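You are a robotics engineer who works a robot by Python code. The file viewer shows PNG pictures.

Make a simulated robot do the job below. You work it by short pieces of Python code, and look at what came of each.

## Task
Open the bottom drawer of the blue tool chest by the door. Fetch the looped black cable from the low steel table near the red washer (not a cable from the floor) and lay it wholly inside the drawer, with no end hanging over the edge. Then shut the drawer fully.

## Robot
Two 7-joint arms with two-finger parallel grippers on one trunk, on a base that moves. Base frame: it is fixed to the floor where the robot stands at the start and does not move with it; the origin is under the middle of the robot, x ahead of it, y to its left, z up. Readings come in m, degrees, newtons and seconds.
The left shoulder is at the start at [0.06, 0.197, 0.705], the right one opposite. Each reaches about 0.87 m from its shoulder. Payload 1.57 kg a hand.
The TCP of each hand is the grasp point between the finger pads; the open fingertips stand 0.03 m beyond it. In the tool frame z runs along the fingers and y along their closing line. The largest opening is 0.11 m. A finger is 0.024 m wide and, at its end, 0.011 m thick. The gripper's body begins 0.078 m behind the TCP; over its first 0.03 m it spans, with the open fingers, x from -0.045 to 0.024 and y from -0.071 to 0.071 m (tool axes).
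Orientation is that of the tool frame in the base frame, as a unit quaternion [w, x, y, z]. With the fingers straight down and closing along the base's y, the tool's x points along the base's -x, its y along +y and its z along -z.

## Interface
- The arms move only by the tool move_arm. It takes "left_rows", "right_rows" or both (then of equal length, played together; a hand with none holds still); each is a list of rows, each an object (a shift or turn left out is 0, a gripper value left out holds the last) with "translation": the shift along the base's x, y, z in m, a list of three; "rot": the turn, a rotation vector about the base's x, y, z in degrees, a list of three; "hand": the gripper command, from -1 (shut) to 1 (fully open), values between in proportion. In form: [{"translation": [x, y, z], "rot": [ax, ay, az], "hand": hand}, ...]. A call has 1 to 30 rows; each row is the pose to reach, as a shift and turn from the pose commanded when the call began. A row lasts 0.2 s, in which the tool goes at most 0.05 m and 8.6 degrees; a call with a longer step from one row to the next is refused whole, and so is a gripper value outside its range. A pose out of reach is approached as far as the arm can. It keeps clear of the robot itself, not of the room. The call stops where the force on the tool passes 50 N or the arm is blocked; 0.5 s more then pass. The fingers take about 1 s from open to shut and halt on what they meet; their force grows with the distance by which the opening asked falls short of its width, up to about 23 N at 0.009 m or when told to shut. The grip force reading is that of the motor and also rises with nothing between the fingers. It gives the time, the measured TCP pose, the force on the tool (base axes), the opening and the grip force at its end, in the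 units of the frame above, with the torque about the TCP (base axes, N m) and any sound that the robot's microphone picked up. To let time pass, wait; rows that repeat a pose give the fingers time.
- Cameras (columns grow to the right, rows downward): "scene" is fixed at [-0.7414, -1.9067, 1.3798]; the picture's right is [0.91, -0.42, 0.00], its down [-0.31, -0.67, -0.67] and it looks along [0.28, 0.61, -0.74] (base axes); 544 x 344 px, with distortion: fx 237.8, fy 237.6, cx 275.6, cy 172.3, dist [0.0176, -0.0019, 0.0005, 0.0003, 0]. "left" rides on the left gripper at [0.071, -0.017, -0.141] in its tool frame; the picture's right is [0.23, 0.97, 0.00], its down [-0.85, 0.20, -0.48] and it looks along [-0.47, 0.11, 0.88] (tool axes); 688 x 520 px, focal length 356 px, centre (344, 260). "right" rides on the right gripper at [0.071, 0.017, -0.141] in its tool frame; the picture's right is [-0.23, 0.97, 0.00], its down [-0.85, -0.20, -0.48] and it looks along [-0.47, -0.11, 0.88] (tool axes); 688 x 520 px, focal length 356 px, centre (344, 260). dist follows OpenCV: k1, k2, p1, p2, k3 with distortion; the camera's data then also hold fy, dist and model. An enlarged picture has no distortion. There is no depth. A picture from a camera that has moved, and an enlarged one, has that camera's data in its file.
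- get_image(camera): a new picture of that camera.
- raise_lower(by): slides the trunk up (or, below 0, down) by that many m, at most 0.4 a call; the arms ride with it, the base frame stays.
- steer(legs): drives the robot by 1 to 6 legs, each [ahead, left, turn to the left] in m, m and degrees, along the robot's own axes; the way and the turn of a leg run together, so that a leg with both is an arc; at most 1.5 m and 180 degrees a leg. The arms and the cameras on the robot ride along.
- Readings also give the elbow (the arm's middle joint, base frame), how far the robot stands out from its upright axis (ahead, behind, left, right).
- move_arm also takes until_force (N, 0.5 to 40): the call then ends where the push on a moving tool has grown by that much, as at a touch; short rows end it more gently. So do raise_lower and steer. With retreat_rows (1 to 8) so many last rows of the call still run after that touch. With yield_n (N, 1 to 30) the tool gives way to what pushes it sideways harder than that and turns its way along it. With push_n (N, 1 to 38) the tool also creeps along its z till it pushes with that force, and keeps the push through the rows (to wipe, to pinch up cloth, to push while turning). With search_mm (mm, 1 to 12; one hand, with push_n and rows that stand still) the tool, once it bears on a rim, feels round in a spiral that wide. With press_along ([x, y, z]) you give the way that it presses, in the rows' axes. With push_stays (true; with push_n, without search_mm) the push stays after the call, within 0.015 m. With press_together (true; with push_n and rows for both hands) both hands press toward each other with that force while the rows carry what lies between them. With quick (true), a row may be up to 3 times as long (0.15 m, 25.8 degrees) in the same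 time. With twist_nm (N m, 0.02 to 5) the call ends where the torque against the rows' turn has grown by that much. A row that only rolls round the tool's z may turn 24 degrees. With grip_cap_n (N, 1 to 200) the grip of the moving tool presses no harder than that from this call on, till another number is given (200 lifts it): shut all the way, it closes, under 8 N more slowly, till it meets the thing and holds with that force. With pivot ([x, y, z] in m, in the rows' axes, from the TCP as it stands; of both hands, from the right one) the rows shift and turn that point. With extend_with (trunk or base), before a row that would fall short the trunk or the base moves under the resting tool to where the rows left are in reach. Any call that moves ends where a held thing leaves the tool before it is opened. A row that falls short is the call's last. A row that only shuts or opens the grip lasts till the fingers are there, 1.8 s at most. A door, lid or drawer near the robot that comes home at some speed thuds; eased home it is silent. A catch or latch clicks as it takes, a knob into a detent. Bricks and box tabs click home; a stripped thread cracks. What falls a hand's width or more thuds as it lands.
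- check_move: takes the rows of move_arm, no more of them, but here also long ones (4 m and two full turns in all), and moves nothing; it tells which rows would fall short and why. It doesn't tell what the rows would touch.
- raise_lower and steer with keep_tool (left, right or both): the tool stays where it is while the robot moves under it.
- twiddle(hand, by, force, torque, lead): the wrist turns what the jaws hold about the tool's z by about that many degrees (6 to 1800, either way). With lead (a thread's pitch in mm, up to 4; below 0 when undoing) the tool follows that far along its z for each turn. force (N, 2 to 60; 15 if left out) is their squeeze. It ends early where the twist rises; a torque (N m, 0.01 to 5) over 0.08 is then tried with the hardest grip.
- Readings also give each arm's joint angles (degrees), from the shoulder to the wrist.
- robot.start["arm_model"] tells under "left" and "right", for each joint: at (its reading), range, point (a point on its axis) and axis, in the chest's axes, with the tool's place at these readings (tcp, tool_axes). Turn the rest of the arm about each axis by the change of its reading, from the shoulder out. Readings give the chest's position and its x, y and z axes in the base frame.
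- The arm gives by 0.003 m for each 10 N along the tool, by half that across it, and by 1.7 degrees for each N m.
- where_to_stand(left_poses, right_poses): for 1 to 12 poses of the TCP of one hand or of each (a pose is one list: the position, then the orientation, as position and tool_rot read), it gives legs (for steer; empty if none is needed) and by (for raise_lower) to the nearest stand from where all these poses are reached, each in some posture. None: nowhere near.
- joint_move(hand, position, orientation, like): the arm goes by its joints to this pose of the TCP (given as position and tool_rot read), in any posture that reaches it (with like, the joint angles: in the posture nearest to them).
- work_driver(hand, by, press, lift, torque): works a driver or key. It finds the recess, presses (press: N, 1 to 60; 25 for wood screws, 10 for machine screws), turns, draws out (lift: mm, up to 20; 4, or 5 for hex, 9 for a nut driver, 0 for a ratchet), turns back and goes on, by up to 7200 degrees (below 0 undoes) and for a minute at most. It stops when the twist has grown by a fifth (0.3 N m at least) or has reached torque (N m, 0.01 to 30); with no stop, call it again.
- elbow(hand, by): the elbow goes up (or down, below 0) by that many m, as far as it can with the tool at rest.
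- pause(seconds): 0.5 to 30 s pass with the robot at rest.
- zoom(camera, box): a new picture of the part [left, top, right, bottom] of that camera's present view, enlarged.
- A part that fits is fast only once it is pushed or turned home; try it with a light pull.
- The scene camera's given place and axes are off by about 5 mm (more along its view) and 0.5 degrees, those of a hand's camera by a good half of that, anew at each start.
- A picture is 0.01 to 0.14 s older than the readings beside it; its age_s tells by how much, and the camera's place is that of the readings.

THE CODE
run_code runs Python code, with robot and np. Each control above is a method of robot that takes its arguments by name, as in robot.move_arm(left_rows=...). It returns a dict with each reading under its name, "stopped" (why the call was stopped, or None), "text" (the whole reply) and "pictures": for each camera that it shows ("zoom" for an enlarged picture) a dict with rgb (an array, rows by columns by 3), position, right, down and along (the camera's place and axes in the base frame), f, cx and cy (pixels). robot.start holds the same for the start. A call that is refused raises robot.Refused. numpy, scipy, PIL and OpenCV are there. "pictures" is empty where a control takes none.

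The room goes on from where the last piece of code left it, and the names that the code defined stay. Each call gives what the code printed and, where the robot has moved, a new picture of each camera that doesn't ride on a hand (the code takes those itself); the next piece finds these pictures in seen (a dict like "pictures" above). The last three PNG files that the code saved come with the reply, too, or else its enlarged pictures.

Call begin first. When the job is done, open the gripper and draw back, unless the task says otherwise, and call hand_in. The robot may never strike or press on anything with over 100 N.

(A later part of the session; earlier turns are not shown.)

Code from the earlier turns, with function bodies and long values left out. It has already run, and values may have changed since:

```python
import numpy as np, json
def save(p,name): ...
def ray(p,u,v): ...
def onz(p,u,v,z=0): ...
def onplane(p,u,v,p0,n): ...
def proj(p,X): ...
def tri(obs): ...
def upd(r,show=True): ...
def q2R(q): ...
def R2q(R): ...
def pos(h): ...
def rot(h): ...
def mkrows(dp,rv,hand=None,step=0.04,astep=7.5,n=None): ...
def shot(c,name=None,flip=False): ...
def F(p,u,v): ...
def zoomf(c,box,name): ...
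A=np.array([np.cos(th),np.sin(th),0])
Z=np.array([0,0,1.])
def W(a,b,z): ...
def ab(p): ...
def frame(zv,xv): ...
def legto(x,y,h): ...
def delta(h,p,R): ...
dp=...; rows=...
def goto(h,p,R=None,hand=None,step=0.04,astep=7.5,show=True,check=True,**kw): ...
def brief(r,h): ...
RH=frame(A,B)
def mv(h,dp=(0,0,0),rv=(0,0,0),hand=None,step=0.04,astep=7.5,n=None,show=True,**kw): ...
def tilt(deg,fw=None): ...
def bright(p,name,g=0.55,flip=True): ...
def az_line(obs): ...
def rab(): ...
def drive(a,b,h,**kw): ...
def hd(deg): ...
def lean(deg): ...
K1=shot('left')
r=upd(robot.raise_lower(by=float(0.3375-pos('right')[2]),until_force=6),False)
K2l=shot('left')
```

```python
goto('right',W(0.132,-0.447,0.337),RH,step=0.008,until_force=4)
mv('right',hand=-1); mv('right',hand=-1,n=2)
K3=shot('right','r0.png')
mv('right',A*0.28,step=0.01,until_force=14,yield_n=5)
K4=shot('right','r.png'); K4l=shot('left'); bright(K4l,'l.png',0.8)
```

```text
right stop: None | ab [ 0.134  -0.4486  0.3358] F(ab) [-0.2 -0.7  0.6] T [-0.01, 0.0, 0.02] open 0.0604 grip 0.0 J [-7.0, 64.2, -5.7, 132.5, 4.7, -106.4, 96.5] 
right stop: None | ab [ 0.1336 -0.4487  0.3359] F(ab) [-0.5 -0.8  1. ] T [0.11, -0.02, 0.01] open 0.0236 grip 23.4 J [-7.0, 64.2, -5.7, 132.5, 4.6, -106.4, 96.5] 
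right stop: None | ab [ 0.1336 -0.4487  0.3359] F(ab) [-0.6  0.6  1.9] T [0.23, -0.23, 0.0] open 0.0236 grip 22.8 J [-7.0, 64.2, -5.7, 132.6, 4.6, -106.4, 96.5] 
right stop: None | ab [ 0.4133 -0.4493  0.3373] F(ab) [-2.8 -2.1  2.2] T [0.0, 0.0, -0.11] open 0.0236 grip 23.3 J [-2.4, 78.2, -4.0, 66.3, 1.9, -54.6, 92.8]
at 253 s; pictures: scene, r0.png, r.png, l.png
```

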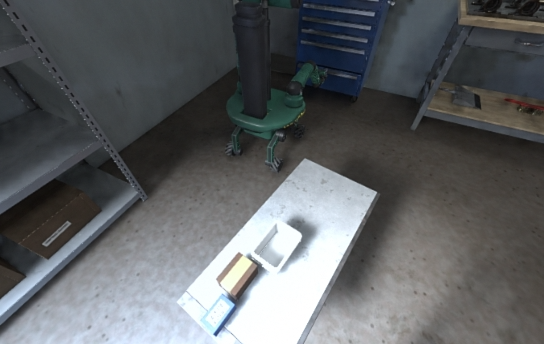

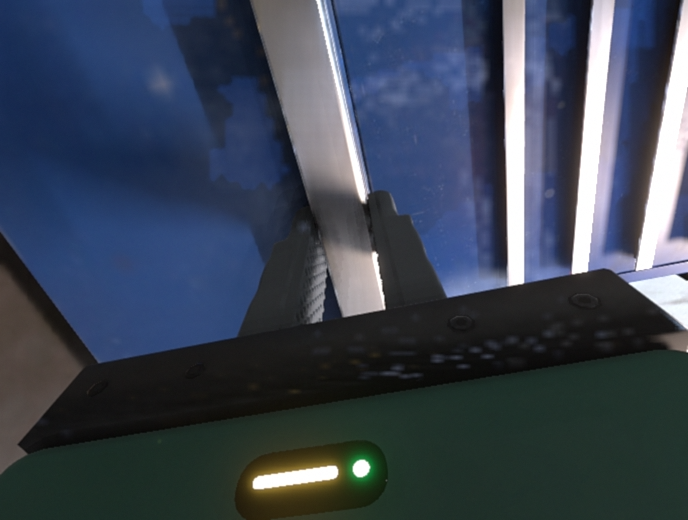

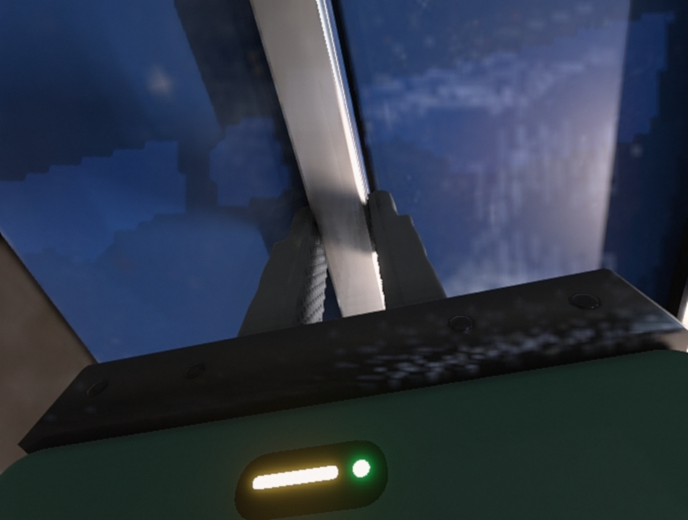

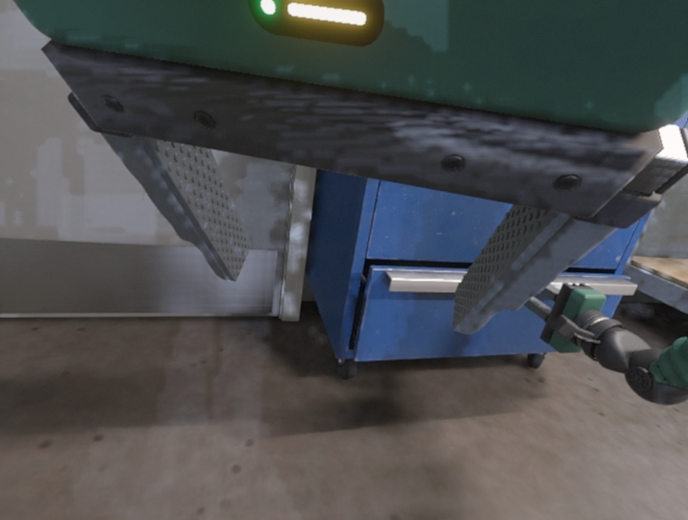

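```python
mv('right',A*0.048,step=0.002,until_force=12)
K5=shot('right','r.png'); z=zoomf('left',[300,200,660,400],'z.png'); bright(z,'z.png',0.8)
```

```text
right stop: stopped in row 24 (right hand): the force on the tool changed by as much as was asked; the commanded pose now lies on the row's line, as far along as the tool got | ab [ 0.4522 -0.4489  0.3368] F(ab) [-3.3 -1.1  2.4] T [0.09, 0.02, 0.13] open 0.0236 grip 23.6 J [-1.5, 85.7, -3.5, 48.3, 1.8, -44.3, 92.2] ['heard: click', "stopped in row 24 (right hand): the force on the tool changed by as much as was asked; the commanded pose now lies on the row's line, as far along as the tool got"]
at 258 s; pictures: scene, r.png, z.png
```

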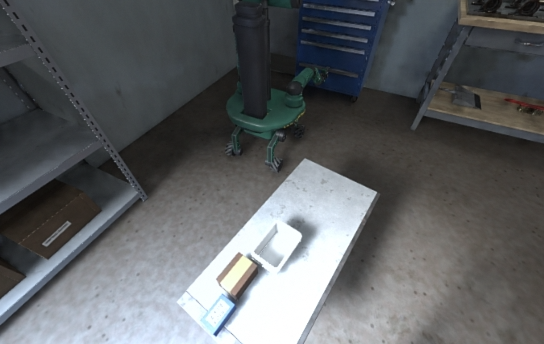

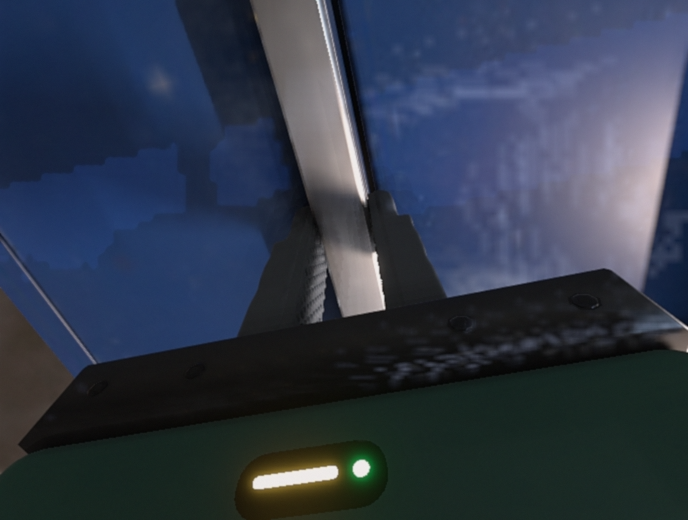

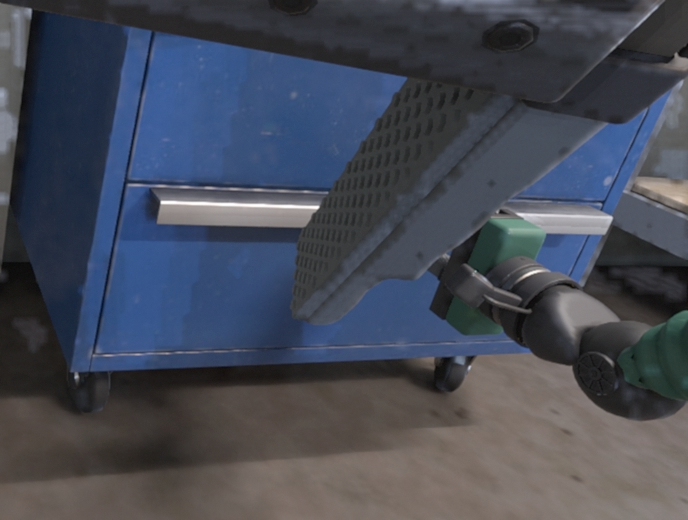

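```python
mv('right',hand=0.1); mv('right',hand=0.1,n=2)
mv('right',-A*0.06,step=0.01)
mv('right',-A*0.16+Z*0.1,hand=1,step=0.025)
r=upd(robot.pause(seconds=2),False); brief(r,'right')
z=zoomf('left',[300,180,660,400],'z.png'); bright(z,'z.png',0.8)
z=robot.zoom(camera='scene',box=[280,0,410,110])['pictures']['zoom']; save(z,'z2.png')
z=robot.zoom(camera='scene',box=[160,140,400,344])['pictures']['zoom']; save(z,'z3.png')
```

```text
right stop: None | ab [ 0.4523 -0.4462  0.335 ] F(ab) [ 0.1  0.1 -0.2] T [-0.02, 0.01, 0.02] open 0.0608 grip 0.0 J [-1.6, 85.7, -3.5, 48.4, 1.9, -44.3, 92.1] 
right stop: None | ab [ 0.4523 -0.4462  0.3349] F(ab) [0.8 0.2 0. ] T [0.0, -0.03, 0.02] open 0.0608 grip 0.0 J [-1.6, 85.8, -3.5, 48.3, 1.9, -44.3, 92.1] 
right stop: None | ab [ 0.3925 -0.4483  0.3362] F(ab) [-0.8 -0.3 -0.4] T [-0.02, -0.02, -0.01] open 0.0608 grip 0.1 J [-1.9, 75.2, -2.9, 73.7, 1.4, -59.1, 92.1] 
right stop: None | ab [ 0.2318 -0.4479  0.4369] F(ab) [-0.2  0.9  0.4] T [-0.03, -0.01, -0.01] open 0.1099 grip 0.1 J [-3.1, 44.6, -3.3, 124.1, 0.7, -78.6, 92.2] 
right stop: None | ab [ 0.232  -0.448   0.4369] F(ab) [ 0.7 -1.   0.8] T [-0.02, 0.0, -0.01] open 0.1099 grip 0.1 J [-3.1, 44.7, -3.3, 124.0, 0.7, -78.7, 92.2]
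at 266 s; pictures: scene, z.png, z2.png, z3.png
```

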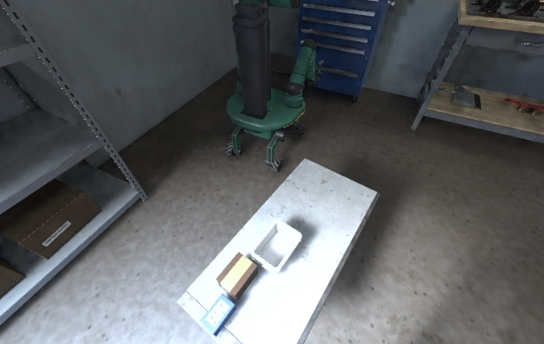

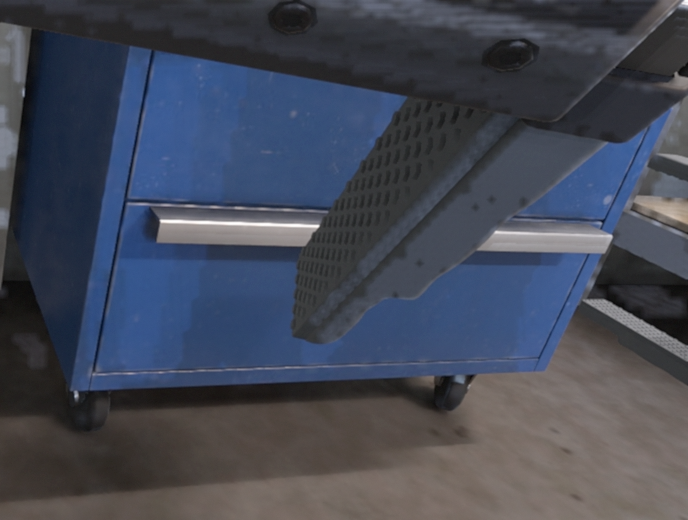

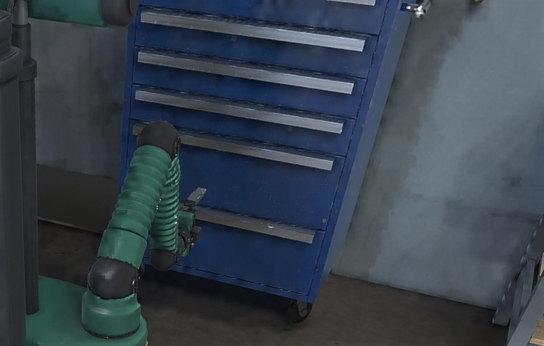

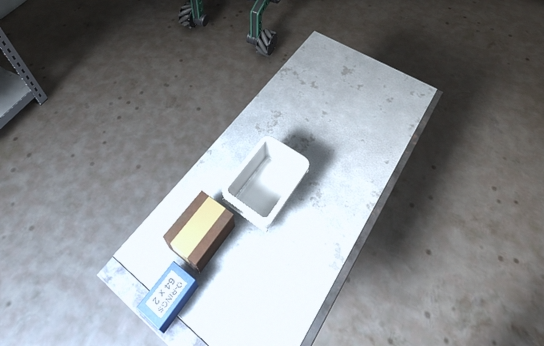

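Request:
hand_in()

```text
Handed in.
```

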